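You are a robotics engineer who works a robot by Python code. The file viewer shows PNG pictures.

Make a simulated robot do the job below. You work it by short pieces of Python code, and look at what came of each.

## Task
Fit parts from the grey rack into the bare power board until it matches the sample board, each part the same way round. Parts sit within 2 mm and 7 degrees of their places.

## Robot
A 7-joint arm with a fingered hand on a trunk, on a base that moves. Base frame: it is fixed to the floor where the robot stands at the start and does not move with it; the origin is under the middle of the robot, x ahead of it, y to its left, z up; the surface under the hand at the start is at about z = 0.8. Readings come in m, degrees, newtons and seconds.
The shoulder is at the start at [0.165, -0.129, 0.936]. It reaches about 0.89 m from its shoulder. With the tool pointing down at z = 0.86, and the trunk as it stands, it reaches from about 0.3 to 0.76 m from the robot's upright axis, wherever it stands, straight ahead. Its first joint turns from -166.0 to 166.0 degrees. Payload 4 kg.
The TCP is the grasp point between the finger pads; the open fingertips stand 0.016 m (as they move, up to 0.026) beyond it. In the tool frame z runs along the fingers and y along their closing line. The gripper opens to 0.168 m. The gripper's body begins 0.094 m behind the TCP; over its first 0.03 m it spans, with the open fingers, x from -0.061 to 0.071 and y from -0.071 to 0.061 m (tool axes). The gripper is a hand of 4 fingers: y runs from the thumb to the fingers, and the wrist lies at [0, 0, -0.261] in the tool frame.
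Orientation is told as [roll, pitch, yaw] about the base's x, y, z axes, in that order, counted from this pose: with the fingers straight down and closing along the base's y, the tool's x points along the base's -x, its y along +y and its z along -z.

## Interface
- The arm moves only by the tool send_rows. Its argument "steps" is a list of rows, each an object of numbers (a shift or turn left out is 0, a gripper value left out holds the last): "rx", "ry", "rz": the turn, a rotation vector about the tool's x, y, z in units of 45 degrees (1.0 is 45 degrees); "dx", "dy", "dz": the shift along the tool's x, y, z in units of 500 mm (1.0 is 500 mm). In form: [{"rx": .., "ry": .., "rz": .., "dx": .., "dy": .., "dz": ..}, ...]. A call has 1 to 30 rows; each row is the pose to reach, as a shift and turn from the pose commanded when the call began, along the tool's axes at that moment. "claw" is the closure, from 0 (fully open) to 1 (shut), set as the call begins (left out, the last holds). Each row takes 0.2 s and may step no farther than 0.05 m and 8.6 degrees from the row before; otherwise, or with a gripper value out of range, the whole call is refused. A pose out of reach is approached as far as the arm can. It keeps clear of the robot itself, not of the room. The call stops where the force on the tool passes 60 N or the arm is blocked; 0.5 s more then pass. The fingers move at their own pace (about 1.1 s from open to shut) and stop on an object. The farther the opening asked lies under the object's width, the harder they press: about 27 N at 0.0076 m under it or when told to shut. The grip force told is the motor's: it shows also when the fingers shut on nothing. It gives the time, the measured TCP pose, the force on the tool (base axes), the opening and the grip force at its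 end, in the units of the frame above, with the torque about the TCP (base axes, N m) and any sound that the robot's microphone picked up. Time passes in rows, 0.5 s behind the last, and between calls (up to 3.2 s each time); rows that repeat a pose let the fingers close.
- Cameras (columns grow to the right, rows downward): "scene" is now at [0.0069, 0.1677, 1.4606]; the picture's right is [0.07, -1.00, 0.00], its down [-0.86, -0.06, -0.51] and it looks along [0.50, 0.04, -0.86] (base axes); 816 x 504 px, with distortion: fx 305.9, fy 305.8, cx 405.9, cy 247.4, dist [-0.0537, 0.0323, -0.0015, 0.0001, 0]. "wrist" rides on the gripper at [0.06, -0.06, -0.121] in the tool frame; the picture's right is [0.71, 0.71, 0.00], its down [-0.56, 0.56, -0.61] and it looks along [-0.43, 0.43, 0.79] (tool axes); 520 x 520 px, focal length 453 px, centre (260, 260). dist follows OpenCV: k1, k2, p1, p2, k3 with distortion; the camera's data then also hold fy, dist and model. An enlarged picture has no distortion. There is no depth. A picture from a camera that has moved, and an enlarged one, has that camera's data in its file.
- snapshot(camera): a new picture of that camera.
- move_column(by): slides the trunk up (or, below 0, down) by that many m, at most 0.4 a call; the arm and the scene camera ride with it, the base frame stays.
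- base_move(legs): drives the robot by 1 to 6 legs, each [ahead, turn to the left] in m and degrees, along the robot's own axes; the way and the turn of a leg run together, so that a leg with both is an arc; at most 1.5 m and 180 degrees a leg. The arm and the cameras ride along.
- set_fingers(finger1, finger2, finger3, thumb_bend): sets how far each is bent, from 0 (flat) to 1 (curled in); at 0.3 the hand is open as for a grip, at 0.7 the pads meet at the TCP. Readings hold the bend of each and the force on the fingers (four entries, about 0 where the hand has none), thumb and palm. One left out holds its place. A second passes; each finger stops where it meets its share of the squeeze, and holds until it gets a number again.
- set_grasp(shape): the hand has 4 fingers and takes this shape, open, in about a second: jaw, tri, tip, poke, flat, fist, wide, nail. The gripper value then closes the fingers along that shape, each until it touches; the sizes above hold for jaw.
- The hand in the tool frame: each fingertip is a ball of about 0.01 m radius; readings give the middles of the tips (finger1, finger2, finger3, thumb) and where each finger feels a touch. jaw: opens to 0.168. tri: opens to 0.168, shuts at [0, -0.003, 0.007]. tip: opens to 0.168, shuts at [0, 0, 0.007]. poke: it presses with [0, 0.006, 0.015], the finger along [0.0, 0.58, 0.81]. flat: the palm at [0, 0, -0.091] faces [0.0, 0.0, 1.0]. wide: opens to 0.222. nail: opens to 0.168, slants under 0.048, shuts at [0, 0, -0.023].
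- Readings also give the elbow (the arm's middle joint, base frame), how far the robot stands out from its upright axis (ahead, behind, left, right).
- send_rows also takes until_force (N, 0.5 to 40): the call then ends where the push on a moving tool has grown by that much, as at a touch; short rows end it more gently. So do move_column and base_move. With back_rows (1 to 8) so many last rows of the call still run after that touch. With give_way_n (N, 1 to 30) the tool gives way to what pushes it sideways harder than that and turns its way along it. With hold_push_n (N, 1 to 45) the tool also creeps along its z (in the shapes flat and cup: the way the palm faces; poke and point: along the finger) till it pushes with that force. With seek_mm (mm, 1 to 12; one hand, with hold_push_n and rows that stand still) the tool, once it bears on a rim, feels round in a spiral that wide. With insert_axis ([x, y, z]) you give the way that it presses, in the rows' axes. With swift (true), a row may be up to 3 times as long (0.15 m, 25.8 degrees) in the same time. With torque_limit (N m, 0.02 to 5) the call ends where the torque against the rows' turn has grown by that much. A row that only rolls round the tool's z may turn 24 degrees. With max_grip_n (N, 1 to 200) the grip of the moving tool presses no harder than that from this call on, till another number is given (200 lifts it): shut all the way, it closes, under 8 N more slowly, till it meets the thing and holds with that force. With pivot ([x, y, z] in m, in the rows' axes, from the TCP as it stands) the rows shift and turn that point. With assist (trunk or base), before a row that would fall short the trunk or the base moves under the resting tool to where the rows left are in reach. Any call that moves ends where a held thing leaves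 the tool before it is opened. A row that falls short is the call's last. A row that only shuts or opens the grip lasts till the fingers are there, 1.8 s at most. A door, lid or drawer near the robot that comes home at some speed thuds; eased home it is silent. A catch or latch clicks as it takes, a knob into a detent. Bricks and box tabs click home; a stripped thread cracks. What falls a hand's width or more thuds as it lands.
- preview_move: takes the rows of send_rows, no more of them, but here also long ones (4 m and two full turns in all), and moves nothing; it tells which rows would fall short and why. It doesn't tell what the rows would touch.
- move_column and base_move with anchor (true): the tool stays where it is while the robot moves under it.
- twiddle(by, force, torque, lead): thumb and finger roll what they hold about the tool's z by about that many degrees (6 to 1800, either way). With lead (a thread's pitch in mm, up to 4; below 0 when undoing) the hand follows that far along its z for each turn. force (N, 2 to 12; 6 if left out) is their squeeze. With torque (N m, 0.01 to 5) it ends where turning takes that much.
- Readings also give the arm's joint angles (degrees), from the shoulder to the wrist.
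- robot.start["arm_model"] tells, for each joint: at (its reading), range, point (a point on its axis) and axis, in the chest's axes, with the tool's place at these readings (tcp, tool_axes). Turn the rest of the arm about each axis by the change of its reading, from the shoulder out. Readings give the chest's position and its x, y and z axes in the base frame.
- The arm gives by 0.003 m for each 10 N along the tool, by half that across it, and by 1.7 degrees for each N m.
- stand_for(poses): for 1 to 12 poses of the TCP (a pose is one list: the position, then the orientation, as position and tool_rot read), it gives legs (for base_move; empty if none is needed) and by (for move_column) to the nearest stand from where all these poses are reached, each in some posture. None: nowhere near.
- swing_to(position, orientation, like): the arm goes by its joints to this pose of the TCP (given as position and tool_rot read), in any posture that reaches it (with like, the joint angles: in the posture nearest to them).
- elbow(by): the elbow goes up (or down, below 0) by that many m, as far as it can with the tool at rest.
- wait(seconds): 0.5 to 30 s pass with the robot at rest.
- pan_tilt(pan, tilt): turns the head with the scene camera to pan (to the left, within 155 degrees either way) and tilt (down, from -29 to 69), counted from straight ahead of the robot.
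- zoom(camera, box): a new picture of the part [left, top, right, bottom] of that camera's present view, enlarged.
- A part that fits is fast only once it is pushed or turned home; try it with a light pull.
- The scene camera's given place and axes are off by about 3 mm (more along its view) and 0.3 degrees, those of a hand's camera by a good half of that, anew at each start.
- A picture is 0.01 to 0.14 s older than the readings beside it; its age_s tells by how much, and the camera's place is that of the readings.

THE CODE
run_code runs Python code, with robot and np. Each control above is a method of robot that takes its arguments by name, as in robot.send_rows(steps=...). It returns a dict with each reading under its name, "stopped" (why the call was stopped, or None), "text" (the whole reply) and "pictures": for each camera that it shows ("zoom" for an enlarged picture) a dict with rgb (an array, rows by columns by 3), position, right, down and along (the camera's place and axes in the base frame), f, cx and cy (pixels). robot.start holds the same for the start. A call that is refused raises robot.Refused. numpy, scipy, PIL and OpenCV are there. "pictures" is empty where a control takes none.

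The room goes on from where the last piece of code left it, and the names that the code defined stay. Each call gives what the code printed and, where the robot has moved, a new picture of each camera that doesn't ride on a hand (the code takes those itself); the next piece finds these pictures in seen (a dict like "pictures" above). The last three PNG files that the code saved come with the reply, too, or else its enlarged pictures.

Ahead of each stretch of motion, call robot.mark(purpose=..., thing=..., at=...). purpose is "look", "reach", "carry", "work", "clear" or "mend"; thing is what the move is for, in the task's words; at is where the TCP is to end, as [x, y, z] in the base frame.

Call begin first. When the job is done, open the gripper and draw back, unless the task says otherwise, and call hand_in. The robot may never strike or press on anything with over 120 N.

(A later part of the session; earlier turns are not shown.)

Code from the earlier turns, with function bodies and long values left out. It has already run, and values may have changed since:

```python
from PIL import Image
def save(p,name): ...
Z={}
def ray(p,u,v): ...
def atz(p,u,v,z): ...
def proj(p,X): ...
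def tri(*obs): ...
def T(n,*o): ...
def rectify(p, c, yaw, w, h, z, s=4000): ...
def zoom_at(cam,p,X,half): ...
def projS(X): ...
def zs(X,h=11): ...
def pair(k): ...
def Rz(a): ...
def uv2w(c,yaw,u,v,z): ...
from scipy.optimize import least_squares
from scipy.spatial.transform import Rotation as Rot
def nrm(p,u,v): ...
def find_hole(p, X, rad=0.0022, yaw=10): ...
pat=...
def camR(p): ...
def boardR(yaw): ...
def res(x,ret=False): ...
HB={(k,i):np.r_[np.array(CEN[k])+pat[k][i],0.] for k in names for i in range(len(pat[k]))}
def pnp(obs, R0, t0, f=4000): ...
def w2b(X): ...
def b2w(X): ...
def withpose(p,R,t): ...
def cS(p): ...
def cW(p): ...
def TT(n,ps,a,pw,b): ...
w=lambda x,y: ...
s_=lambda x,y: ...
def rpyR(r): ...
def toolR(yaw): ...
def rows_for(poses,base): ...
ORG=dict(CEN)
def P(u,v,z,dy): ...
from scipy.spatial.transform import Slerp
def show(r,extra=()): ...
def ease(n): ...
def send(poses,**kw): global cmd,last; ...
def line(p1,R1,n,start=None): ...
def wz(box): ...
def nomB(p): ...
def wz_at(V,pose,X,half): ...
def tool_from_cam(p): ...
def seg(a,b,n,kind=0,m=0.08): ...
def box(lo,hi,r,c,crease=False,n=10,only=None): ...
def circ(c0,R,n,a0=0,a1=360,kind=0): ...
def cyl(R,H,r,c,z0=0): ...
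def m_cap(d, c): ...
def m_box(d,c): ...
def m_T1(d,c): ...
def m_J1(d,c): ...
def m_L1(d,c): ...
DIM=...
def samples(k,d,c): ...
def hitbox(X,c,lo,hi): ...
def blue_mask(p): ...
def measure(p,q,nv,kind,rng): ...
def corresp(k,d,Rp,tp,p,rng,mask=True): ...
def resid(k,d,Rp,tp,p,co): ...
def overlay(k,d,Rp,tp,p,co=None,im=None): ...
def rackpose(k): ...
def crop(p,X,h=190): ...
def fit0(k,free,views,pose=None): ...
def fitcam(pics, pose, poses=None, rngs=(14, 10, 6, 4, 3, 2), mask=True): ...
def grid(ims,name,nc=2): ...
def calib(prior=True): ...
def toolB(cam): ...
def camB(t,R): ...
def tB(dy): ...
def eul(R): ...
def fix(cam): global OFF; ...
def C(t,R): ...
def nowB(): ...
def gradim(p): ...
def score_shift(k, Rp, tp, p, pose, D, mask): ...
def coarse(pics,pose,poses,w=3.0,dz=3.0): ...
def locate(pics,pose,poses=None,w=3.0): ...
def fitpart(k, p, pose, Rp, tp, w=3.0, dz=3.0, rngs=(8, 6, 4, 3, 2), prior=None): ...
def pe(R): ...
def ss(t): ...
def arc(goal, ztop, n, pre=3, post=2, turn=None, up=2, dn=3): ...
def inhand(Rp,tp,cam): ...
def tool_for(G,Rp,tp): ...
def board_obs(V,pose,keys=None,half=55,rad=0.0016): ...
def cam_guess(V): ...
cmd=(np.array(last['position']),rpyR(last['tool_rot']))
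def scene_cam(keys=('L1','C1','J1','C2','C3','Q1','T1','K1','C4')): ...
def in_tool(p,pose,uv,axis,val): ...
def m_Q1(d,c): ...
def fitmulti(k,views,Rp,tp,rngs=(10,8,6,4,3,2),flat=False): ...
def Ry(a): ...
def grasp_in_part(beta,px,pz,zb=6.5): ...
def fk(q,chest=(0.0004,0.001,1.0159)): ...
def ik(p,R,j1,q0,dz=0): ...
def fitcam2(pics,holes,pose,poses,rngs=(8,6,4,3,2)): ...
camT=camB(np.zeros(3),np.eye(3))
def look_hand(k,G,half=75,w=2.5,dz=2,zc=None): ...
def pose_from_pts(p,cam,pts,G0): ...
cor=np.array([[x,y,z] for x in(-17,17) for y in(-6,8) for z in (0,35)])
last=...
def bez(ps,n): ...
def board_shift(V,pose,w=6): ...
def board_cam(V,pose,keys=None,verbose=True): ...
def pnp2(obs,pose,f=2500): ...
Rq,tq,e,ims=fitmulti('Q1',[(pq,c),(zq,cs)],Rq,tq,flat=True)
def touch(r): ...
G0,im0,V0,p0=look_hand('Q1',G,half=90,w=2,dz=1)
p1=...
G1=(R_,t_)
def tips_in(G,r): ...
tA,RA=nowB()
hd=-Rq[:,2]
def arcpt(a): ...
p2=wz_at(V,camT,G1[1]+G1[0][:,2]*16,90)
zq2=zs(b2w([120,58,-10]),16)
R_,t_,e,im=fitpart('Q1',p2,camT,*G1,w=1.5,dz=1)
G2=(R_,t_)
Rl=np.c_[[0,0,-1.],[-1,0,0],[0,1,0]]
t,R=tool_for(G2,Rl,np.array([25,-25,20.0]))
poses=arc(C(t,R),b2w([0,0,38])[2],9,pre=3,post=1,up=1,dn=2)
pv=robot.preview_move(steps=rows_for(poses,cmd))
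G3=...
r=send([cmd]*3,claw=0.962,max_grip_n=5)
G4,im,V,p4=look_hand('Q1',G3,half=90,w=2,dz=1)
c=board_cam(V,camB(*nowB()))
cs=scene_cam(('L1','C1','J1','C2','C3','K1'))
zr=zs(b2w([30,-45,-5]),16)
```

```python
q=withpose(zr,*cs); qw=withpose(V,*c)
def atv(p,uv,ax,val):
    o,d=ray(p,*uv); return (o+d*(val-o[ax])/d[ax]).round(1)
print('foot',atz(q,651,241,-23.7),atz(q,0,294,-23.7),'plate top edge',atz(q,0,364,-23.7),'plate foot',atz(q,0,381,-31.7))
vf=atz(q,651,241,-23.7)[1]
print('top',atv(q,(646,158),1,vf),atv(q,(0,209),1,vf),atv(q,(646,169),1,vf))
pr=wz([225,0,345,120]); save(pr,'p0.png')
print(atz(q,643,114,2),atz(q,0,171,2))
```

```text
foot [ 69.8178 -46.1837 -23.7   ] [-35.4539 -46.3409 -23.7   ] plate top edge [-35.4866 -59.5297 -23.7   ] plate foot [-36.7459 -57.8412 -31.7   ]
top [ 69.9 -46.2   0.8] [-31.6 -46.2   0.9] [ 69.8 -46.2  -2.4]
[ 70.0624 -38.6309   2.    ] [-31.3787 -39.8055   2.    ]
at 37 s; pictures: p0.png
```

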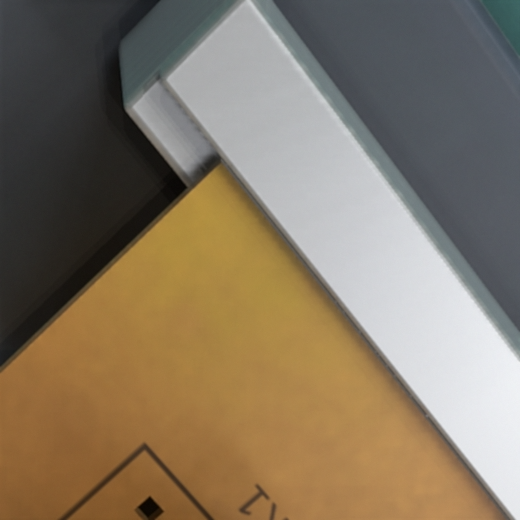

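```python
X1,_=tri((q,643,114),(withpose(pr,*c),167,77)); X2,_=tri((q,646,158),(withpose(pr,*c),252,0)); print(X1,X2)
EV,EZ=-46.6,1.3
def Rx(a):
    a=np.radians(a);return np.array([[1,0,0],[0,np.cos(a),-np.sin(a)],[0,np.sin(a),np.cos(a)]])
Pl=np.array([0.15,1,26.95]); Pt=G4[1]+G4[0]@Pl; Rlev=Rl@G4[0].T
def piv(th,e,lean,hx=16.85,u=24):
    Pw=np.array([u,EV,EZ])+Rx(th)@np.array([0,-e,hx]); R=Rx(lean)@Rlev
    return Pw-R@Pt,R
t,R=nowB(); ts,Rs=piv(0,4.5,0)
poses=[C(p_,R) for p_ in bez([t,t+[0,-5,2],ts+[0,0,5],ts+[0,0,1.0]],6)]
poses+=[C(*piv(th,4.5+th/60,th/14)) for th in (3,8,14,20,26,30)]
robot.mark(purpose='mend',thing='heat sink Q1',at=list(map(float,poses[-1][0])))
r=send(poses,max_grip_n=3); show(r,('bend',)); touch(r)
Gg=(Rot.from_rotvec(G4[0][:,1]*np.radians(-25)).as_matrix()@G4[0],None); Gg=(Gg[0],Pt-Gg[0]@Pl)
V=robot.snapshot(camera='wrist')['pictures']['wrist']; p5=wz_at(V,camT,Gg[1]+Gg[0][:,2]*16,95)
grid([p5['rgb'],V['rgb']],'p0.png')
zr2=zs(b2w([25,-55,8]),16); save(zr2,'p1.png')
```

```text
[ 70.0663 -39.8915   3.8631] [ 69.7041 -46.8617   1.9677]
{'stopped': None, 'time': 39.7, 'position': [0.3835, 0.2666, 0.8539], 'tool_rot': [1.7, -0.6, 12.6], 'ft_force': [0.1, -0.4, 0.3], 'ft_torque': [0.03, -0.01, 0.0], 'finger_gap': 0.0097, 'gripper_force': 3.2, 'fingertips': [[0.1106, 0.0002, -0.0034], [-0.0004, 0.0143, 0.0061], [-0.1106, -0.0004, -0.0021], [0.0003, -0.0135, 0.0076]], 'finger forces': [0.0, 3.6, 0.0, 0.1, 3.8, 0.0], 'joint angles': [82.4, -136.3, 53.0, 47.8, -4.4, 77.6, -44.4], 'chest position': [0.0004, -0.0005, 1.0047], 'bend': [0.17, 0.68, 0.16, 0.68]}
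['touch: [-, [-0.0009, 0.008, 0.0058], -, [-0.0002, -0.0065, 0.0073]]']
at 40 s; pictures: scene, p0.png, p1.png
```

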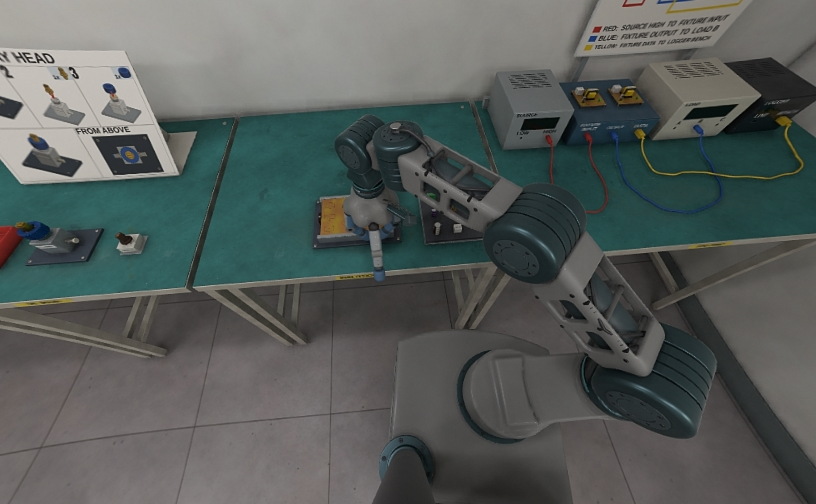

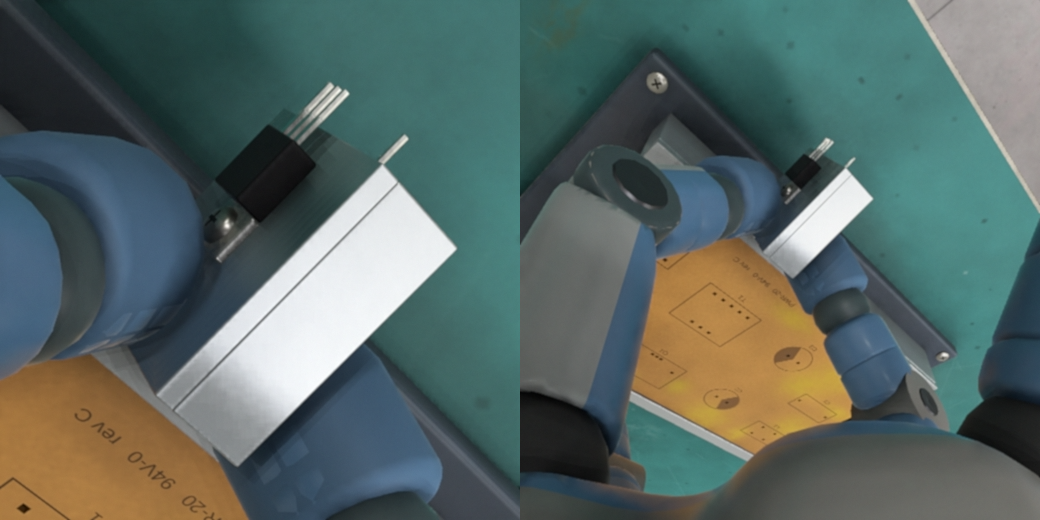

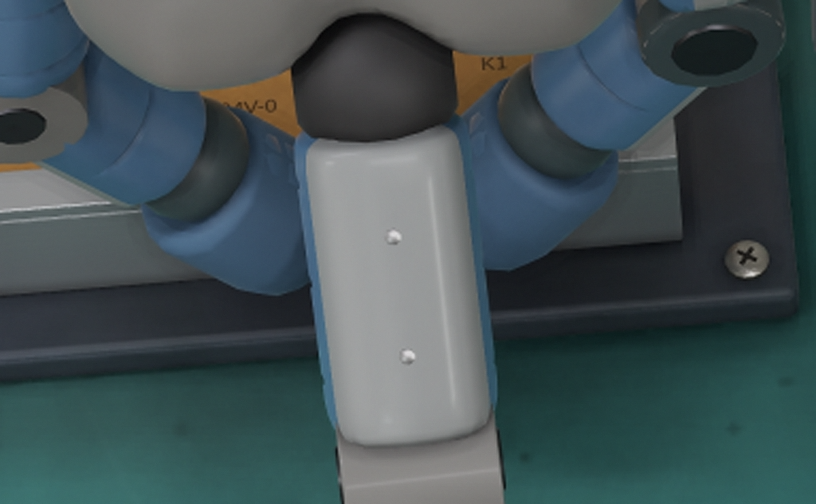

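```python
Gg=pose_from_pts(p5,camT,[((-17,-6,0),(386,164)),((-17,8,0),(458,248)),((-17,-6,35),(157,396)),((-17,8,35),(238,467)),((17,-6,0),(283,106))],Gg)
R_,t_,e,im=fitpart('Q1',p5,camT,*Gg,w=0,rngs=(5,4,3,2)); G5=(R_,t_); print(e,np.degrees(Rot.from_matrix(G5[0]@G4[0].T).as_rotvec()),tips_in(G5,last))
want=nowB(); c=board_cam(V,camB(*want)); t,R=fix(c); print(want[0],eul(want[1]))
def state(G,t,R):
    Rp=R@G[0];tp=t+R@G[1]
    print('theta',np.degrees(np.arctan2(Rp[2,2],Rp[1,2])).round(1),'y axis',Rp[:,1].round(3),'edge in part',(Rp.T@(np.array([tp[0],EV,EZ])-tp)).round(1),'pin',(tp+Rp@[13,-4.5,-4]).round(1))
    return Rp,tp
state(G5,t,R); save(dict(rgb=im),'p0.png'); print(last['text'])
```

```text
rms 0.7011459201425956
0.18359033456416635 [ -1.3541 -19.2496  -0.3011] [array([-0.9, 13.2, 27.3]), array([  0.4, -14.6,  27.7])]
shift [0.6 0.6 0. ] holes 23 ['C1', 'C2', 'C3', 'K1', 'L1', 'Q1', 'T1'] rms 0.04
tool [ 25.99 -59.51  21.25] [ 1.74 -0.58  3.36] off [-1.4  -2.74  3.64] [ 0.03  0.02 -0.18]
[ 26.159  -59.2176  21.0648] [ 1.5639 -0.8095  3.2277]
theta 21.0 y axis [-0.999 -0.006  0.045] edge in part [16.6 -0.4 34.7] pin [ 28.2 -84.   -9.4]
time: 39.7
position: [0.3835, 0.2666, 0.8539]
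tool_rot: [1.7, -0.6, 12.6]
ft_force: [0.1, -0.4, 0.3]
ft_torque: [0.03, -0.01, 0.0]
finger_gap: 0.0097
gripper_force: 3.2
shape: tip
bend: [0.17, 0.68, 0.16, 0.68]
finger forces: [0.0, 3.6, 0.0, 0.1, 3.8, 0.0]
fingertips: [[0.1106, 0.0002, -0.0034], [-0.0004, 0.0143, 0.0061], [-0.1106, -0.0004, -0.0021], [0.0003, -0.0135, 0.0076]]
touch: [-, [-0.0009, 0.008, 0.0058], -, [-0.0002, -0.0065, 0.0073]]
joint angles: [82.4, -136.3, 53.0, 47.8, -4.4, 77.6, -44.4]
elbow: [0.2165, 0.0236, 1.1335]
joints allow a turn about the tool's z of: [210.0, -130.0]
trunk travel left (down, up): [-0.484, 0.106]
robot x, y, heading: [-0.0022, 0.004, 0.1]
stands out: [0.506, 0.255, 0.332, 0.267]
chest position: [0.0004, -0.0005, 1.0047]
chest axes: [[1.0, 0.0, 0.0], [0.0, 1.0, 0.0], [0.0, 0.0, 1.0]]
head pan, tilt: [4.0, 59.6]
at 40 s; pictures: p0.png
```

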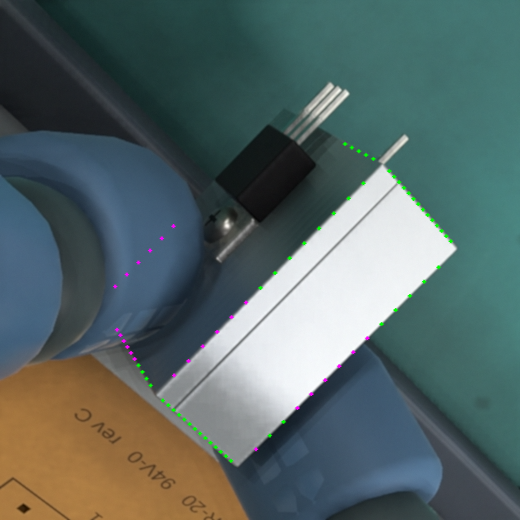

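```python
Pl=np.mean(tips_in(G5,last),0); Pt=G5[1]+G5[0]@Pl
t,R=nowB(); Pw=t+R@Pt; d=Pw[1:]-[EV,EZ]; r0=np.hypot(*d); f0=np.degrees(np.arctan2(d[1],d[0])); print(Pw,r0,f0)
poses=[]
for s in ease(8):
    f=np.radians(f0+(172-f0)*s); rr=r0+(17.75-r0)*min(1,2.5*s)
    poses.append(C(np.array([Pw[0],EV+rr*np.cos(f),EZ+rr*np.sin(f)])-R@Pt,R))
r=send(poses,until_force=3); show(r,('bend',)); touch(r)
Gg=(Rot.from_rotvec([0,np.radians(-42),0]).as_matrix()@G5[0],None); Gg=(Gg[0],Pt-Gg[0]@Pl)
V=robot.snapshot(camera='wrist')['pictures']['wrist']; p6=wz_at(V,camT,Gg[1]+Gg[0][:,2]*16,95)
grid([p6['rgb'],V['rgb']],'p0.png')
```

```text
[ 25.3551 -59.414   14.4123] 18.333902746620996 134.3409236685787
{'stopped': None, 'time': 41.8, 'position': [0.3787, 0.266, 0.8439], 'tool_rot': [1.6, -0.6, 12.6], 'ft_force': [-0.2, 0.3, -0.3], 'ft_torque': [-0.01, 0.03, 0.02], 'finger_gap': 0.0097, 'gripper_force': 3.2, 'fingertips': [[0.1106, 0.0002, -0.0034], [-0.0004, 0.0143, 0.0061], [-0.1106, -0.0004, -0.0021], [0.0003, -0.0135, 0.0076]], 'finger forces': [0.0, 3.6, 0.0, 0.1, 3.7, 0.0], 'joint angles': [70.7, -127.8, 44.4, 64.8, -2.4, 69.3, -43.3], 'chest position': [0.0001, -0.0003, 1.0009], 'bend': [0.17, 0.68, 0.16, 0.68]}
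['touch: [-, [-0.0003, 0.0082, 0.0056], -, [-0.0002, -0.0073, 0.0069]]']
at 42 s; pictures: scene, p0.png
```

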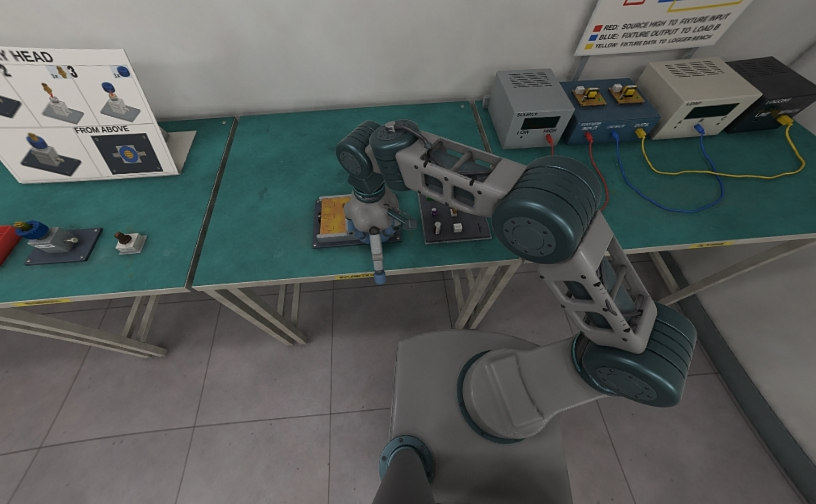

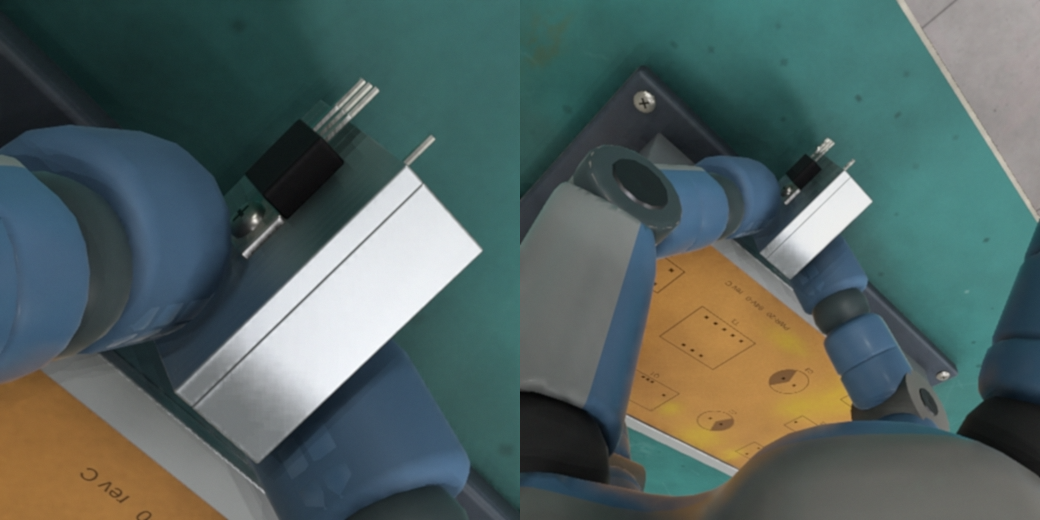

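```python
G6,im,V,p6=look_hand('Q1',G5,half=90,w=2,dz=1)
c=board_cam(V,camB(*nowB())); t,R=fix(c); state(G6,t,R)
Pl=np.mean(tips_in(G6,last),0); Pt=G6[1]+G6[0]@Pl; Pw=t+R@Pt; print(Pl,Pw)
hx=17-Pl[0]
def pf(f,rr): return np.array([Pw[0],EV+rr*np.cos(np.radians(f)),EZ+rr*np.sin(np.radians(f))])
pts=[[Pw[0],-64.5,8],[Pw[0],-64,14],[Pw[0],-62,18.5],[Pw[0],-58,19.8],[Pw[0],-54.5,19.5],pf(115,hx+1.0),pf(117,hx+0.1)]
pts+=[pf(117+41*s,hx-0.1) for s in ease(7)]
r=send([C(np.array(p_)-R@Pt,R) for p_ in pts]); show(r,('bend',)); touch(r)
Gg=(Rot.from_rotvec([0,np.radians(-42),0]).as_matrix()@G6[0],None); Gg=(Gg[0],Pt-Gg[0]@Pl)
V=robot.snapshot(camera='wrist')['pictures']['wrist']; p7=wz_at(V,camT,Gg[1]+Gg[0][:,2]*16,95)
grid([p7['rgb'],V['rgb']],'p0.png')
```

```text
in hand [26.56  1.58 14.43] turn [ 0.66  3.55 -0.18] moved [ 1.04 -1.05 -2.32] e 0.08
shift [-0.8 -0.8  0. ] holes 18 ['C1', 'C2', 'C3', 'K1', 'Q1', 'T1'] rms 0.05
tool [ 26.27 -63.1   10.2 ] [ 1.69 -0.57  3.32] off [-0.2  -2.83  3.23] [-0.02  0.02 -0.22]
theta 17.5 y axis [-1.    -0.008  0.03 ] edge in part [ 7.5 -0.2 42.7] pin [ 29.9 -89.5 -18.2]
[ 0.55  0.2  27.7 ] [ 25.6288 -63.0074   3.3849]
{'stopped': None, 'time': 44.9, 'position': [0.3795, 0.2656, 0.8475], 'tool_rot': [1.6, -0.6, 12.6], 'ft_force': [-1.0, 0.4, 0.7], 'ft_torque': [-0.01, -0.04, 0.0], 'finger_gap': 0.0096, 'gripper_force': 2.6, 'fingertips': [[0.1106, 0.0002, -0.0034], [0.0004, 0.0143, 0.0071], [-0.1123, -0.0009, -0.0026], [-0.0001, -0.013, 0.0071]], 'finger forces': [0.0, 3.2, 0.1, 0.0, 3.2, 0.0], 'joint angles': [60.5, -119.7, 37.9, 74.8, -1.9, 65.7, -41.8], 'chest position': [0.0, -0.0002, 0.9997], 'bend': [0.17, 0.67, 0.16, 0.68]}
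['touch: [-, [0.0005, 0.0069, 0.0075], -, [0.0002, -0.0067, 0.0074]]']
at 45 s; pictures: scene, p0.png
```

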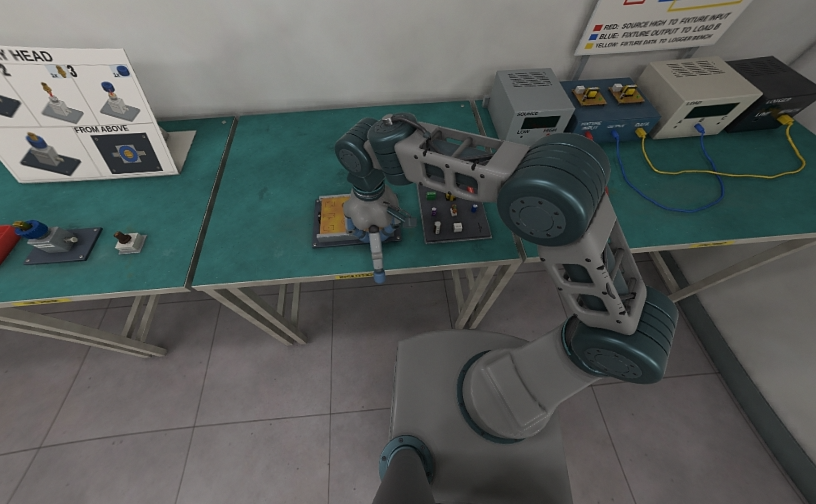

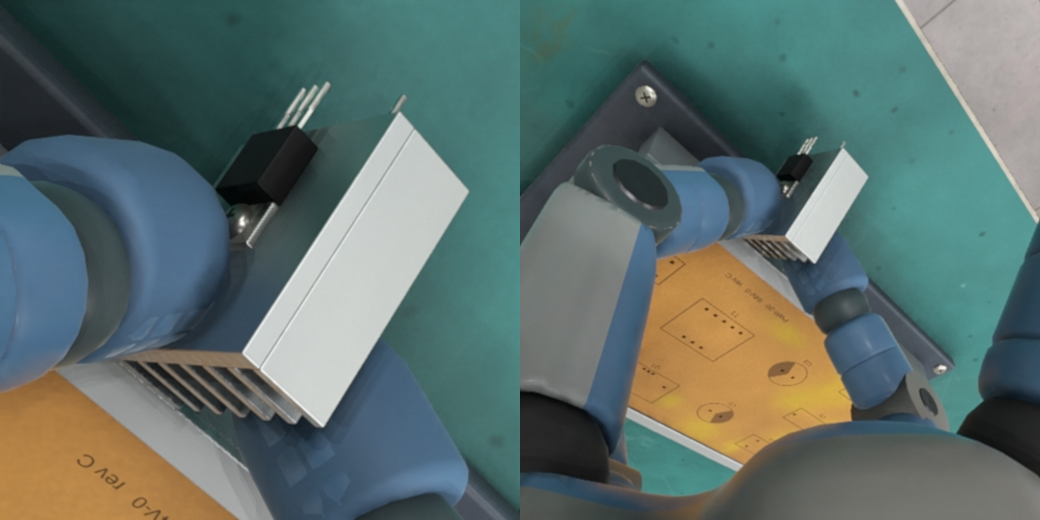

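```python
Gg=pose_from_pts(p7,camT,[((-17,-6,0),(399,111)),((-17,8,0),(470,191)),((-17,-6,35),(242,353)),((-17,8,35),(321,428)),((-13,-4.5,-4),(405,96))],Gg)
R_,t_,e,im=fitpart('Q1',p7,camT,*Gg,w=0,rngs=(5,4,3,2)); G7=(R_,t_); print(e,tips_in(G7,last))
c=board_cam(V,camB(*nowB())); t,R=fix(c); Rp,tp=state(G7,t,R); print((cor@Rp.T+tp).round(1))
save(dict(rgb=im),'p0.png')
```

```text
rms 1.0920059977799967
0.2429594999601704 [array([ 0.2, 13.2, 27.1]), array([  1.6, -14.1,  28.2])]
shift [0.8 1.  0. ] holes 18 ['C1', 'C2', 'C3', 'K1', 'Q1', 'T1'] rms 0.05
tool [ 25.8  -63.17  14.39] [ 1.7  -0.61  3.39] off [-1.58 -2.57  3.38] [-0.01 -0.02 -0.15]
theta 44.8 y axis [-1.    -0.013  0.024] edge in part [17.  -0.2 35.3] pin [ 28.4 -77.2 -23.7]
[[ 30.8 -95.5   0.4]
 [ 31.  -70.6  25.1]
 [ 16.8 -95.6   0.7]
 [ 17.  -70.8  25.4]
 [ 29.9 -71.5 -23.7]
 [ 30.1 -46.7   1. ]
 [ 15.9 -71.7 -23.4]
 [ 16.1 -46.9   1.3]]
at 45 s; pictures: p0.png
```

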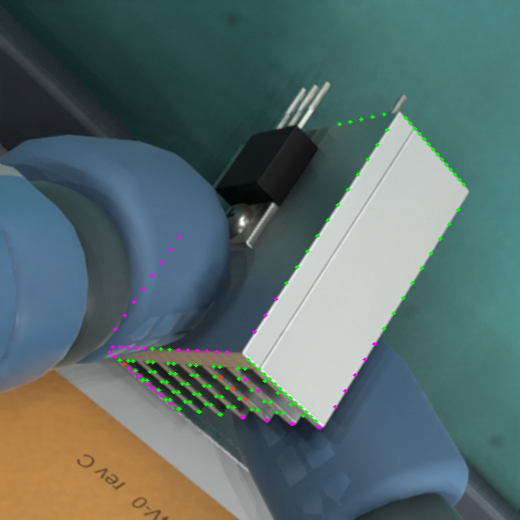

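```python
def in_part(p,G,uv,ax,val):
    o,d=ray(withpose(p,*camT),*uv);o=G[0].T@(o-G[1]);d=G[0].T@d;return (o+d*(val-o[ax])/d[ax]).round(1)
print([in_part(p7,G7,uv,1,-9) for uv in [(328,83),(316,86),(304,89)]],in_part(p7,G7,(404,96),1,-4.5))
print([in_part(p5,G5,uv,1,-9) for uv in [(348,90),(340,87),(331,84)]],in_part(p5,G5,(407,136),1,-4.5))
Pl=np.mean(tips_in(G7,last),0); Pt=G7[1]+G7[0]@Pl
t,R=nowB(); Pw=t+R@Pt; Rp,tp=state(G7,t,R)
th0=np.degrees(np.arctan2(Rp[2,2],Rp[1,2])); Rlev=Rx(th0)@Rl@G7[0].T
Q=np.array([-24,-2,0.]); rel=np.array([0,Pl[2]+4,13-Pl[0]])
def at(Pw_,L): R_=Rx(L)@Rlev; return C(np.array(Pw_)-R_@Pt,R_)
L1_=28.5; Pa=Q+Rx(th0+L1_)@rel; Pb=Q+Rx(90)@rel; print(Pw,Pa,Pb)
pts=bez([Pw,Pw+[0,-5,22],Pw+[-5,-2,45],Pa+[0,-20,16],Pa+[0,0,12],Pa+[0,0,0.5]],12)
sl=Slerp([0,1],Rot.from_matrix([R,Rx(L1_)@Rlev]))
poses=[]
for i,p_ in enumerate(pts):
    R_=sl(float(ss((i-2)/8))).as_matrix(); poses.append(C(p_-R_@Pt,R_))
    Rp_=R_@G7[0];tp_=p_-Rp_@Pl; low=(np.vstack([cor,[[13,-4.5,-4]]])@Rp_.T+tp_); j=low[:,2].argmin()
    print(p_.round(0),low[j].round(0),(p_-R_@Pt+R_@[111,0,-3]).round(0))
poses+=[at(Q+Rx(th)@rel-[0,0,0.9],L1_) for th in (75,80,85,90)]
poses+=[at(Pb-[0,0,0.9],L1_+(-1.5-L1_)*s) for s in ease(7)]
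pv=robot.preview_move(steps=rows_for(poses,cmd)); print(pv['text'])
```

```text
[array([-2.3, -9. , -4.6]), array([ 0.3, -9. , -4.6]), array([ 3. , -9. , -4.7])] [-12.9  -4.5  -4.5]
[array([-2.1, -9. , -4.8]), array([ 0.5, -9. , -4.8]), array([ 3.4, -9. , -4.7])] [-13.2  -4.5  -4.5]
theta 44.8 y axis [-1.    -0.013  0.024] edge in part [17.  -0.2 35.3] pin [ 28.4 -77.2 -23.7]
[ 24.949  -63.3104   7.3143] [-24.      -4.5087  33.7911] [-24.   -14.1   31.65]
[ 25. -64.  11.] [ 30. -72. -20.] [  32. -175.   20.]
[ 24. -65.  18.] [ 29. -73. -13.] [  32. -175.   27.]
[ 22. -64.  26.] [ 27. -72.  -5.] [  29. -175.   35.]
[ 17. -60.  34.] [ 20. -73.   3.] [  24. -171.   41.]
[  9. -52.  41.] [ 12. -64.   9.] [  16. -163.   41.]
[ -1. -42.  45.] [  3. -50.  12.] [   6. -152.   36.]
[-11. -29.  46.] [ -7. -35.  13.] [  -4. -139.   28.]
[-18. -19.  45.] [-14. -21.  11.] [ -12. -126.   17.]
[-22. -11.  42.] [-18. -11.   9.] [ -16. -116.    6.]
[-24.  -6.  39.] [-20.  -5.   5.] [ -18. -109.   -3.]
[-24.  -5.  36.] [-20.  -2.   2.] [ -18. -106.   -9.]
[-24.  -5.  34.] [-20.  -2.   0.] [ -18. -106.  -11.]
every row is in reach
fingertips at the last pose, as now bent (base frame): [[0.313, 0.3, 0.875], [0.418, 0.337, 0.863], [0.531, 0.345, 0.871], [0.424, 0.31, 0.863]]
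at 45 s; pictures: scene
```

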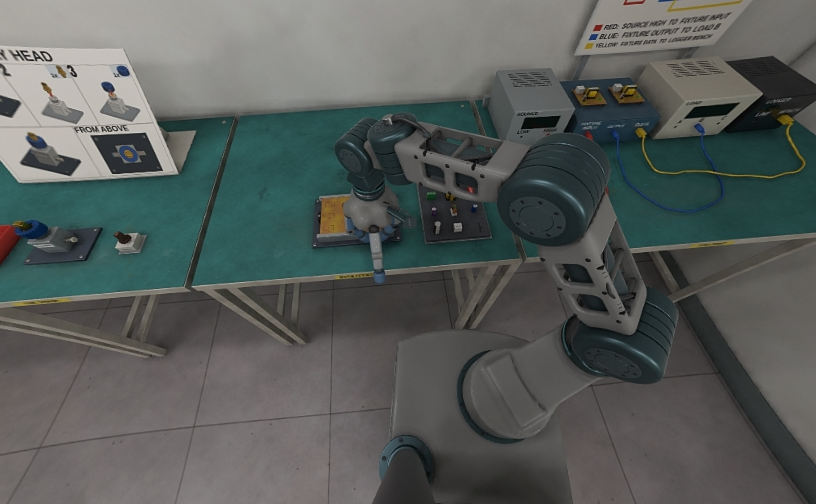

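```python
rel=np.array([0,Pl[2]+4.5,13-Pl[0]]); Pa=Q+Rx(th0+L1_)@rel; Pb=Q+Rx(90)@rel
pts=bez([Pw,Pw+[0,-5,22],Pw+[-5,-2,45],Pa+[0,-20,16],Pa+[0,0,12],Pa+[0,0,2.0]],12)
poses=[]
for i,p_ in enumerate(pts):
    R_=sl(float(ss((i-2)/8))).as_matrix(); poses.append(C(p_-R_@Pt,R_))
robot.mark(purpose='mend',thing='heat sink Q1',at=list(map(float,poses[-1][0])))
r=send(poses); show(r,('bend',)); touch(r)
G8,im,V,p8=look_hand('Q1',G7,half=95,w=2,dz=1); print(tips_in(G8,r))
grid([im,V['rgb']],'p0.png')
c=board_cam(V,camB(*nowB())); t,R=fix(c); Rp,tp=state(G8,t,R)
```

```text
{'stopped': None, 'time': 47.7, 'position': [0.4284, 0.3227, 0.8747], 'tool_rot': [-1.3, -28.8, 12.4], 'ft_force': [0.6, 0.0, -0.6], 'ft_torque': [-0.02, 0.02, 0.03], 'finger_gap': 0.0096, 'gripper_force': 3.2, 'fingertips': [[0.1106, 0.0002, -0.0034], [0.0004, 0.0143, 0.0071], [-0.1123, -0.0009, -0.0026], [-0.0001, -0.013, 0.0071]], 'finger forces': [0.1, 3.2, 0.1, 0.1, 3.1, 0.1], 'joint angles': [38.1, -118.8, 30.6, 89.0, 38.5, 43.0, -52.4], 'chest position': [-0.0004, -0.0003, 0.9982], 'bend': [0.17, 0.67, 0.16, 0.68]}
['touch: [-, [-0.0002, 0.0078, 0.0071], -, [0.0002, -0.0068, 0.0068]]']
in hand [21.56  1.36 23.59] turn [-0.34  2.2   0.21] moved [ 1.02 -0.57 -2.18] e 0.25
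[array([ 1.5, 13.9, 26.3]), array([  2.8, -13.3,  27.6])]
shift [ 0.4 -1.6  0. ] holes 19 ['C1', 'C4', 'J1', 'Q1', 'T1'] rms 0.1
tool [-23.55  -6.42  43.02] [ -1.1  -28.91   3.18] off [-0.41 -2.14  3.83] [-0.02  0.07 -0.01]
theta 71.0 y axis [-1.    -0.001  0.005] edge in part [-27.4  -0.  -20.7] pin [-19.6  -2.9   3.9]
at 48 s; pictures: scene, p0.png
```

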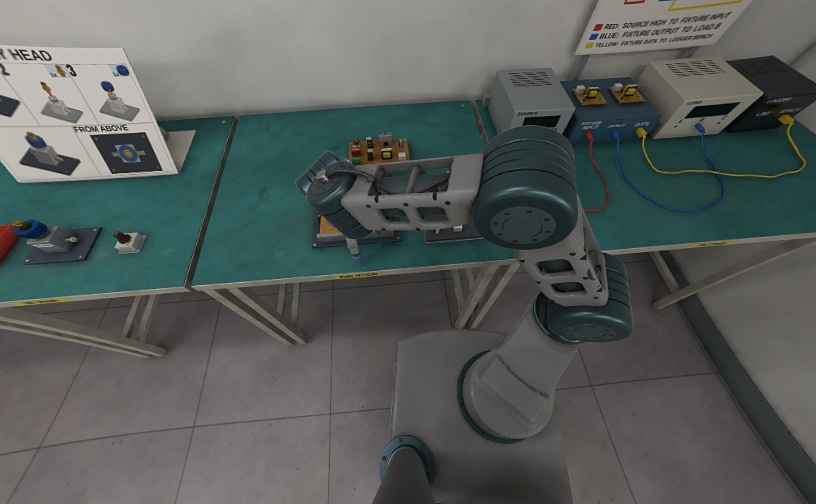

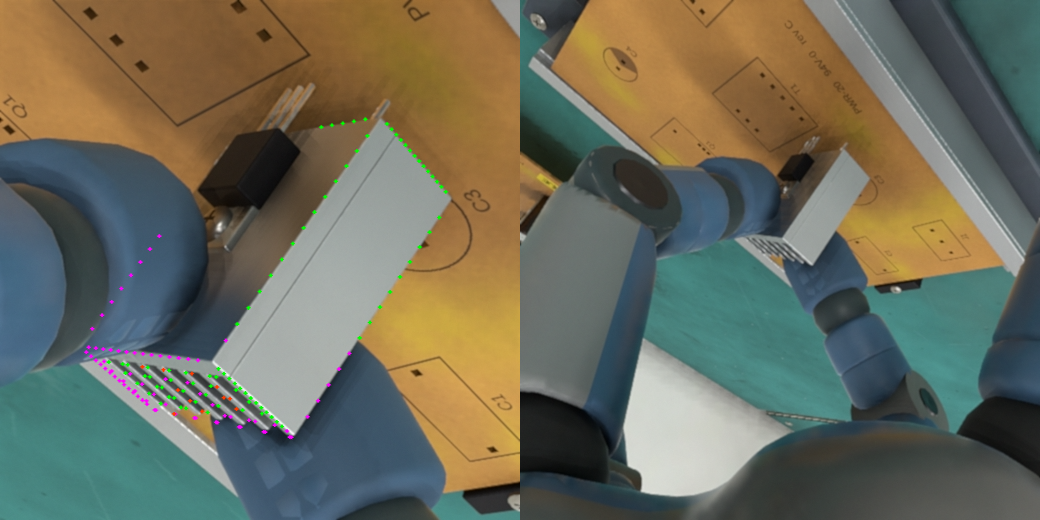

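```python
Rp,tp=state(G7,t,R); pin=tp+Rp@[13,-4.5,-4.5]; Pw=t+R@Pt; Q=np.array([Pw[0],pin[1],0]); print(pin,Pw)
tha=np.degrees(np.arctan2(Rp[2,2],Rp[1,2]))
poses=[at(Q+Rx(tha)@rel+[0,0,0.5],L1_),at(Q+Rx(tha+0.5)@rel-[0,0,0.7],L1_)]
poses+=[at(Q+Rx(th)@rel-[0,0,1.0],L1_) for th in (76,80,85,90)]
Pb=Q+Rx(90)@rel
poses+=[at(Pb-[0,0,1.1],L1_+(-1.0-L1_)*s) for s in ease(8)]
r=send(poses); show(r,('bend',)); touch(r)
t,R=nowB(); Ru=Rx(90)@Rl
Gg=(R.T@Ru,None);Gg=(Gg[0],Pt-Gg[0]@Pl)
G9,im,V,p9=look_hand('Q1',Gg,half=85,w=2.5,dz=1); print(tips_in(G9,r))
grid([im,V['rgb']],'p0.png')
c=board_cam(V,camB(*nowB())); t,R=fix(c); Rp,tp=state(G9,t,R); print(tp)
```

```text
theta 73.2 y axis [-1.    -0.002 -0.   ] edge in part [-30.5   0.1 -18.8] pin [-20.2  -0.7   2.9]
[-20.199   -0.839    2.4456] [-24.2445  -3.1598  36.7193]
{'stopped': None, 'time': 50.8, 'position': [0.4211, 0.3212, 0.8707], 'tool_rot': [0.3, 0.3, 11.7], 'ft_force': [-0.2, 0.8, 0.4], 'ft_torque': [0.02, -0.02, 0.01], 'finger_gap': 0.0096, 'gripper_force': 3.3, 'fingertips': [[0.1106, 0.0002, -0.0034], [0.0004, 0.0143, 0.0071], [-0.1123, -0.0009, -0.0026], [-0.0001, -0.013, 0.0071]], 'finger forces': [0.0, 3.1, 0.0, 0.0, 3.5, 0.1], 'joint angles': [31.3, -92.5, 35.3, 73.9, -1.5, 70.8, -39.0], 'chest position': [-0.0004, -0.0004, 0.9979], 'bend': [0.17, 0.67, 0.16, 0.68]}
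['touch: [-, [0.0008, 0.0092, 0.0068], -, [-0.0001, -0.0057, 0.0076]]']
in hand [-0.14  1.94 37.45] turn [1.3  0.91 2.28] moved [-0.96  0.99  2.69] e 0.36
[array([-1.8, 11.3, 30.7]), array([  1.1, -15.8,  29.9])]
shift [-0.6  0.   0. ] holes 14 ['C2', 'C4', 'J1', 'K1', 'L1'] rms 0.28
tool [-22.86 -13.15  38.72] [0.38 0.21 2.42] off [-0.77 -2.91  4.42] [ 0.02 -0.18 -0.26]
theta 89.4 y axis [-0.999  0.044 -0.024] edge in part [-33.3  -1.5  -0.4] pin [-19.9  -0.5  -2.7]
[-25.0518 -13.2463   1.2875]
at 51 s; pictures: scene, p0.png
```

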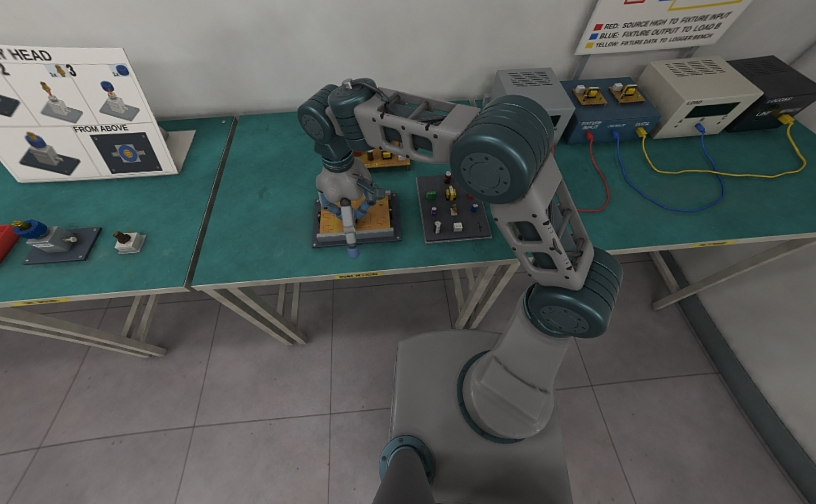

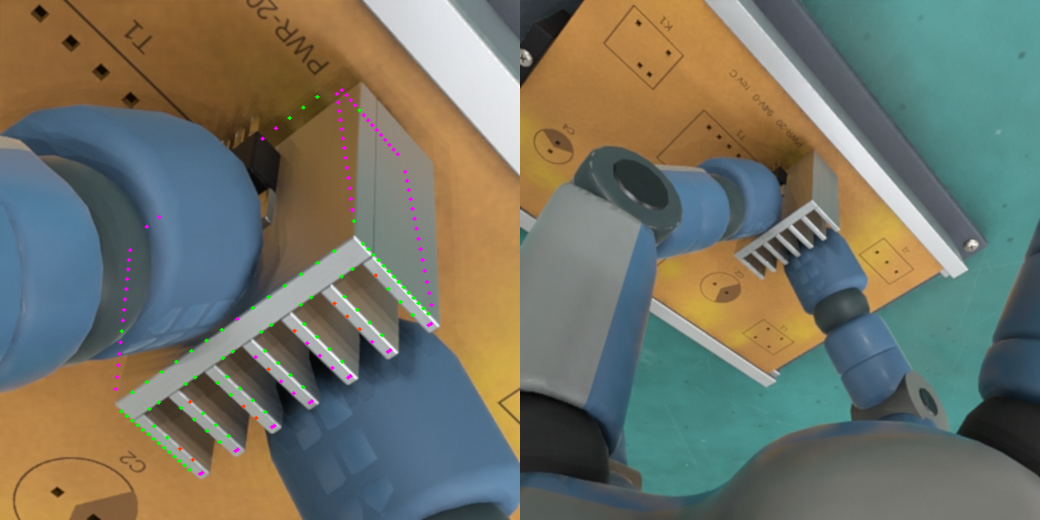

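```python
Gg=pose_from_pts(p9,camT,[((-17,-6,0),(361,82)),((-17,8,0),(434,163)),((-17,-6,35),(357,235)),((-17,8,35),(440,323)),((17,-6,35),(116,405)),((17,8,35),(202,479))],G9)
R_,t_,e,im=fitpart('Q1',p9,camT,*Gg,w=0,rngs=(5,4,3,2)); G9=(R_,t_); print(e,tips_in(G9,last)); Rp,tp=state(G9,t,R); print(tp,[(tp+Rp@X).round(2) for X in ([13,-4.5,-4.5],[-13,-4.5,-4.5],[0,-9,-4.5])])
save(dict(rgb=im),'p0.png')
cs=scene_cam(('L1','C1','J1','C4','K1','T1'))
zq=zs(b2w([-25,-13,15]),14); save(zq,'p1.png')
```

```text
rms 1.0727945482179526
0.2574393668608638 [array([ 0.8, 12.7, 26.1]), array([  2.6, -14.6,  27.4])]
theta 85.9 y axis [-0.999  0.011  0.047] edge in part [-29.3  -0.5  -6. ] pin [-21.4  -4.3   0. ]
[-25.7903 -16.9734   5.1476] [array([-21.41,  -4.38,  -0.49]), array([-21.62, -30.31,   1.39]), array([-17.02, -17.4 ,   0.24])]
scene holes 11 [  65.632  -449.6847  613.1543] 0.17438875753676278
at 51 s; pictures: p0.png, p1.png
```

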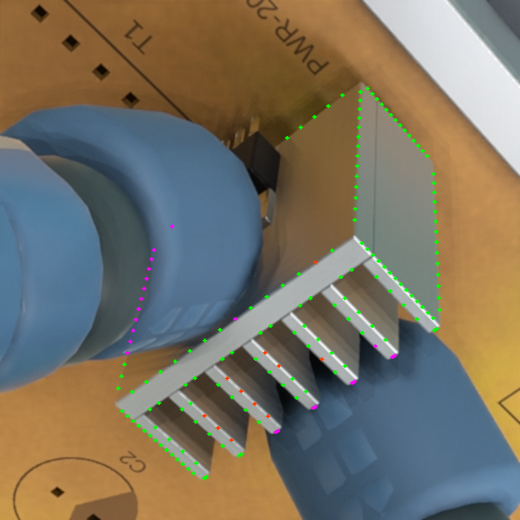

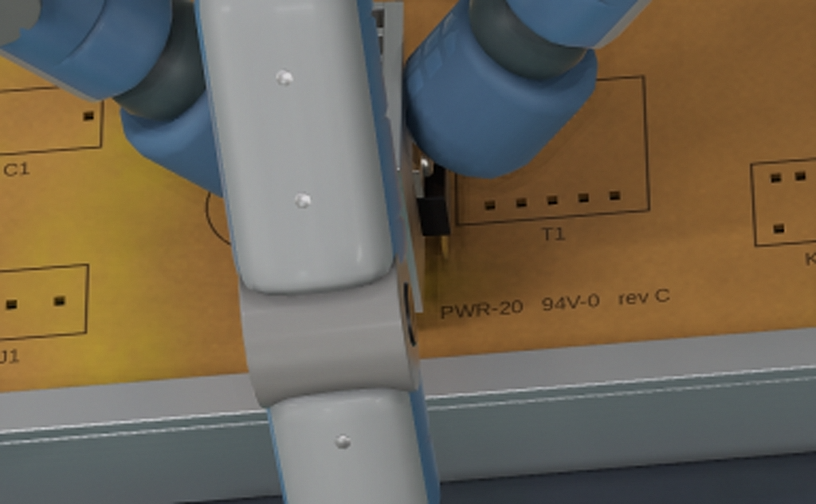

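```python
t,R=tool_for(G9,np.eye(3),np.r_[ORG['Q1'],4.5+2.5]); print(t,eul(R))
robot.mark(purpose='carry',thing='heat sink Q1',at=list(map(float,b2w(t-[0,0,7]))))
poses=arc(C(t,R),b2w([0,0,t[2]+4])[2]-OFF[0][2],14,pre=1,post=2,up=2,dn=1)
r=send(poses,max_grip_n=5); show(r,('bend',)); touch(r)
G10,im,V,p10=look_hand('Q1',G9,half=80,w=1.5,dz=0); print(tips_in(G10,r))
grid([im,V['rgb']],'p0.png')
c=board_cam(V,camB(*nowB())); t,R=fix(c)
def pstate(k,G,t,R):
    Rp=R@G[0];tp=t+R@G[1]; tip=tp+Rp@[0,0,-4.5]
    print(k,'body',(tp-np.r_[ORG[k],0]).round(2),'tilt/yaw',pe(Rp),'pin errors',[ (tp+Rp@(HB[k,i]-np.r_[ORG[k],4.5])-HB[k,i]).round(2).tolist() for i in range(len(pat[k]))])
    return Rp,tp
Rp,tp=pstate('Q1',G10,t,R)
cs=scene_cam(('L1','C1','J1','C4','K1','T1','C3'))
zq=zs(b2w([0,48,10]),10); save(zq,'p1.png')
```

```text
[ 1.3991 48.7034 40.8637] [ -2.5432  -3.7992 -86.9264]
{'stopped': None, 'time': 54.4, 'position': [0.4853, 0.3077, 0.8717], 'tool_rot': [-2.7, -3.7, -77.7], 'ft_force': [-0.9, -0.5, 0.6], 'ft_torque': [-0.01, 0.01, -0.02], 'finger_gap': 0.0083, 'gripper_force': 2.8, 'fingertips': [[0.1078, -0.0002, -0.0011], [0.0004, 0.0143, 0.0071], [-0.1093, 0.0004, -0.0006], [0.0001, -0.0137, 0.0072]], 'finger forces': [0.1, 2.9, 0.0, 0.0, 3.1, 0.0], 'joint angles': [25.3, -80.5, 42.4, 62.3, 5.0, 79.7, 38.0], 'chest position': [0.0001, 0.0008, 0.9991], 'bend': [0.18, 0.68, 0.18, 0.69]}
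['touch: [-, [0.0002, 0.0084, 0.0071], -, [-0.0003, -0.0061, 0.0077]]']
in hand [ 4.04  3.1  36.65] turn [0.17 1.12 0.22] moved [0.47 0.23 3.05] e 0.17
[array([ 0.4, 12.5, 29.3]), array([  2.2, -15.4,  30.4])]
shift [1.  1.6 0. ] holes 17 ['C2', 'K1', 'L1', 'T1'] rms 0.38
tool [ 0.61 47.23 39.97] [ -2.53  -3.79 -86.79] off [-2.35 -2.37  3.52] [ 0.03 -0.2  -0.12]
Q1 body [-1.07 -1.39  3.03] tilt/yaw [-0.2   1.11 -0.15] pin errors [[-1.16, -1.37, -1.2], [-1.17, -1.44, -1.7], [-1.17, -1.4, -1.39], [-1.17, -1.4, -1.44], [-1.18, -1.41, -1.49]]
scene holes 25 [  65.6919 -450.4349  614.9671] 0.09705026261444738
at 54 s; pictures: scene, p0.png, p1.png
```

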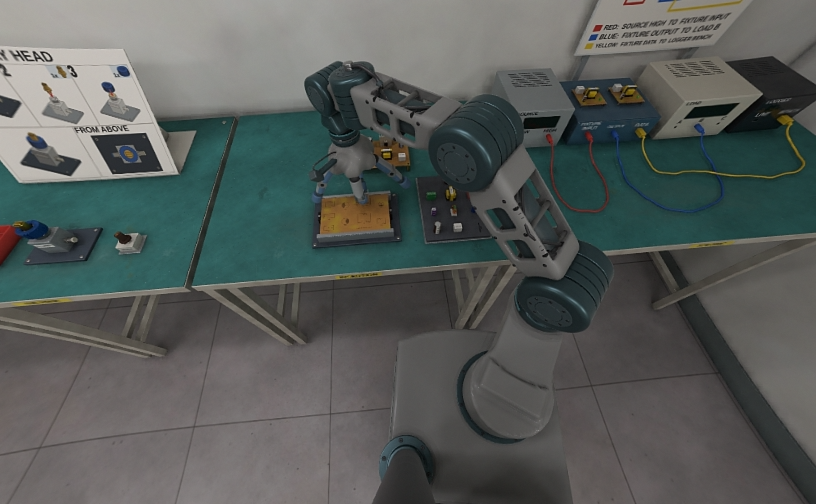

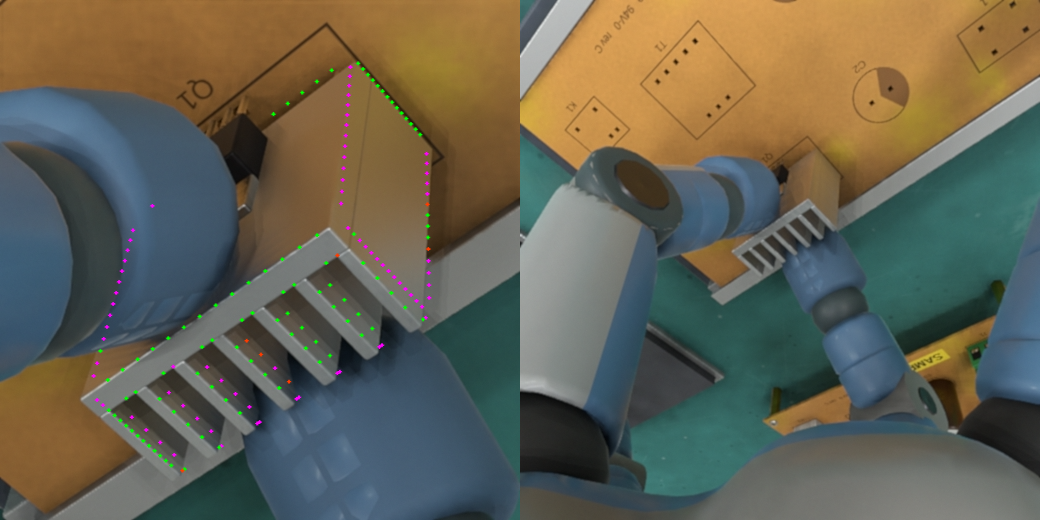

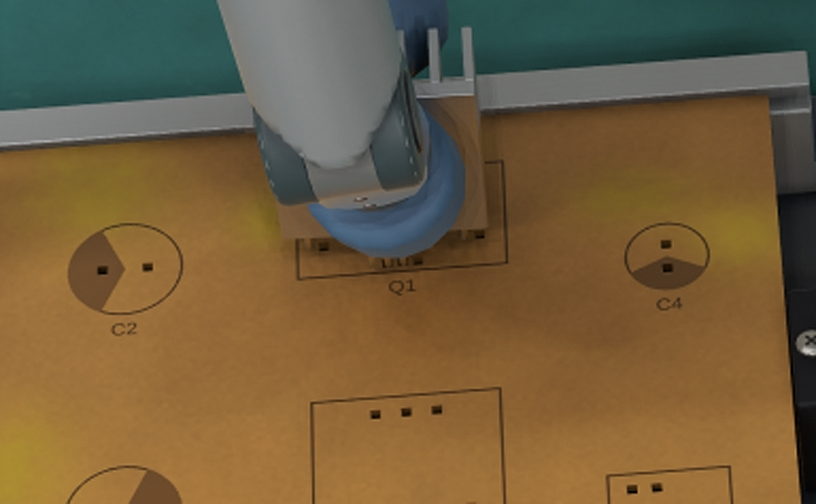

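```python
def inl(k,Rp,tp,vs):
    sc=0
    for q in vs:
        co=corresp(k,DIM[k],Rp,tp,q,3,k!='C4'); ok,mm,nv,wt=co
        res_=resid(k,DIM[k],Rp,tp,q,(ok,mm,nv,np.ones_like(wt))); sc+=(wt[ok]*np.exp(-0.5*(res_/0.8)**2)).sum()
    return sc
rng_=np.random.default_rng(0)
def robust_fit(k,views,Rp,tp,n=14,st=0.9,sr=2.0,prior=None,rngs=(10,7,5,3,2)):
    for p,c_ in views: blue_mask(p); measure(p,np.array([[50.,50]]),np.array([[1.,0]]),np.array([0]),2)
    vs=[withpose(p,*c_) for p,c_ in views]; piv=np.array([0,0,DIM[k]['H']*0.7]); res=[]
    def un(x):
        R=Rot.from_rotvec(x[:3]).as_matrix()@Rp; return R,tp+Rp@piv-R@piv+x[3:]
    for it in range(n):
        x=np.zeros(6) if it==0 else np.r_[np.radians(sr)*rng_.normal(size=3),st*rng_.normal(size=3)]
        for rng in rngs:
            cos=[corresp(k,DIM[k],*un(x),q,rng,k!='C4') for q in vs]
            f=lambda x:np.concatenate([resid(k,DIM[k],*un(x),q,co) for q,co in zip(vs,cos)]+[np.degrees(x[:3])/6,x[3:]/2]+([prior(*un(x))] if prior else []))
            x=least_squares(f,x,x_scale=[1e-2]*3+[.1]*3,loss='cauchy',f_scale=max(0.7,rng/6),max_nfev=12).x
        res.append((inl(k,*un(x),vs),x))
    res.sort(key=lambda a:-a[0]); x=res[0][1]; print('scores',[round(a[0]) for a in res[:6]])
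    cos=[corresp(k,DIM[k],*un(x),q,3,k!='C4') for q in vs]
    return *un(x),[overlay(k,DIM[k],*un(x),q,co) for q,co in zip(vs,cos)]
def side(ims,name='p0.png'): Image.fromarray(np.hstack([im[:504] for im in ims])).save(name)
import time; t0=time.time()
zq=zs(b2w([0,48,14]),7)
Rp,tp,ims=robust_fit('Q1',[(p10,c),(zq,cs)],R@G9[0],t+R@G9[1]); print(time.time()-t0)
G10=inhand(Rp,tp,c); pstate('Q1',G10,t,R); print(tips_in(G10,last)); side(ims)
zp=zs(b2w([0,44,2]),4); save(zp,'p1.png')
```

```text
scores [126, 126, 126, 126, 126, 85]
11.79901385307312
Q1 body [-2.04 -1.47  5.75] tilt/yaw [1.58 2.72 0.65] pin errors [[-2.19, -1.5, 1.75], [-2.22, -1.2, 0.52], [-2.16, -1.38, 1.13], [-2.16, -1.35, 1.01], [-2.16, -1.32, 0.89]]
[array([ 0.9, 13.4, 26.2]), array([  2.3, -14.5,  28.2])]
at 54 s; pictures: p0.png, p1.png
```

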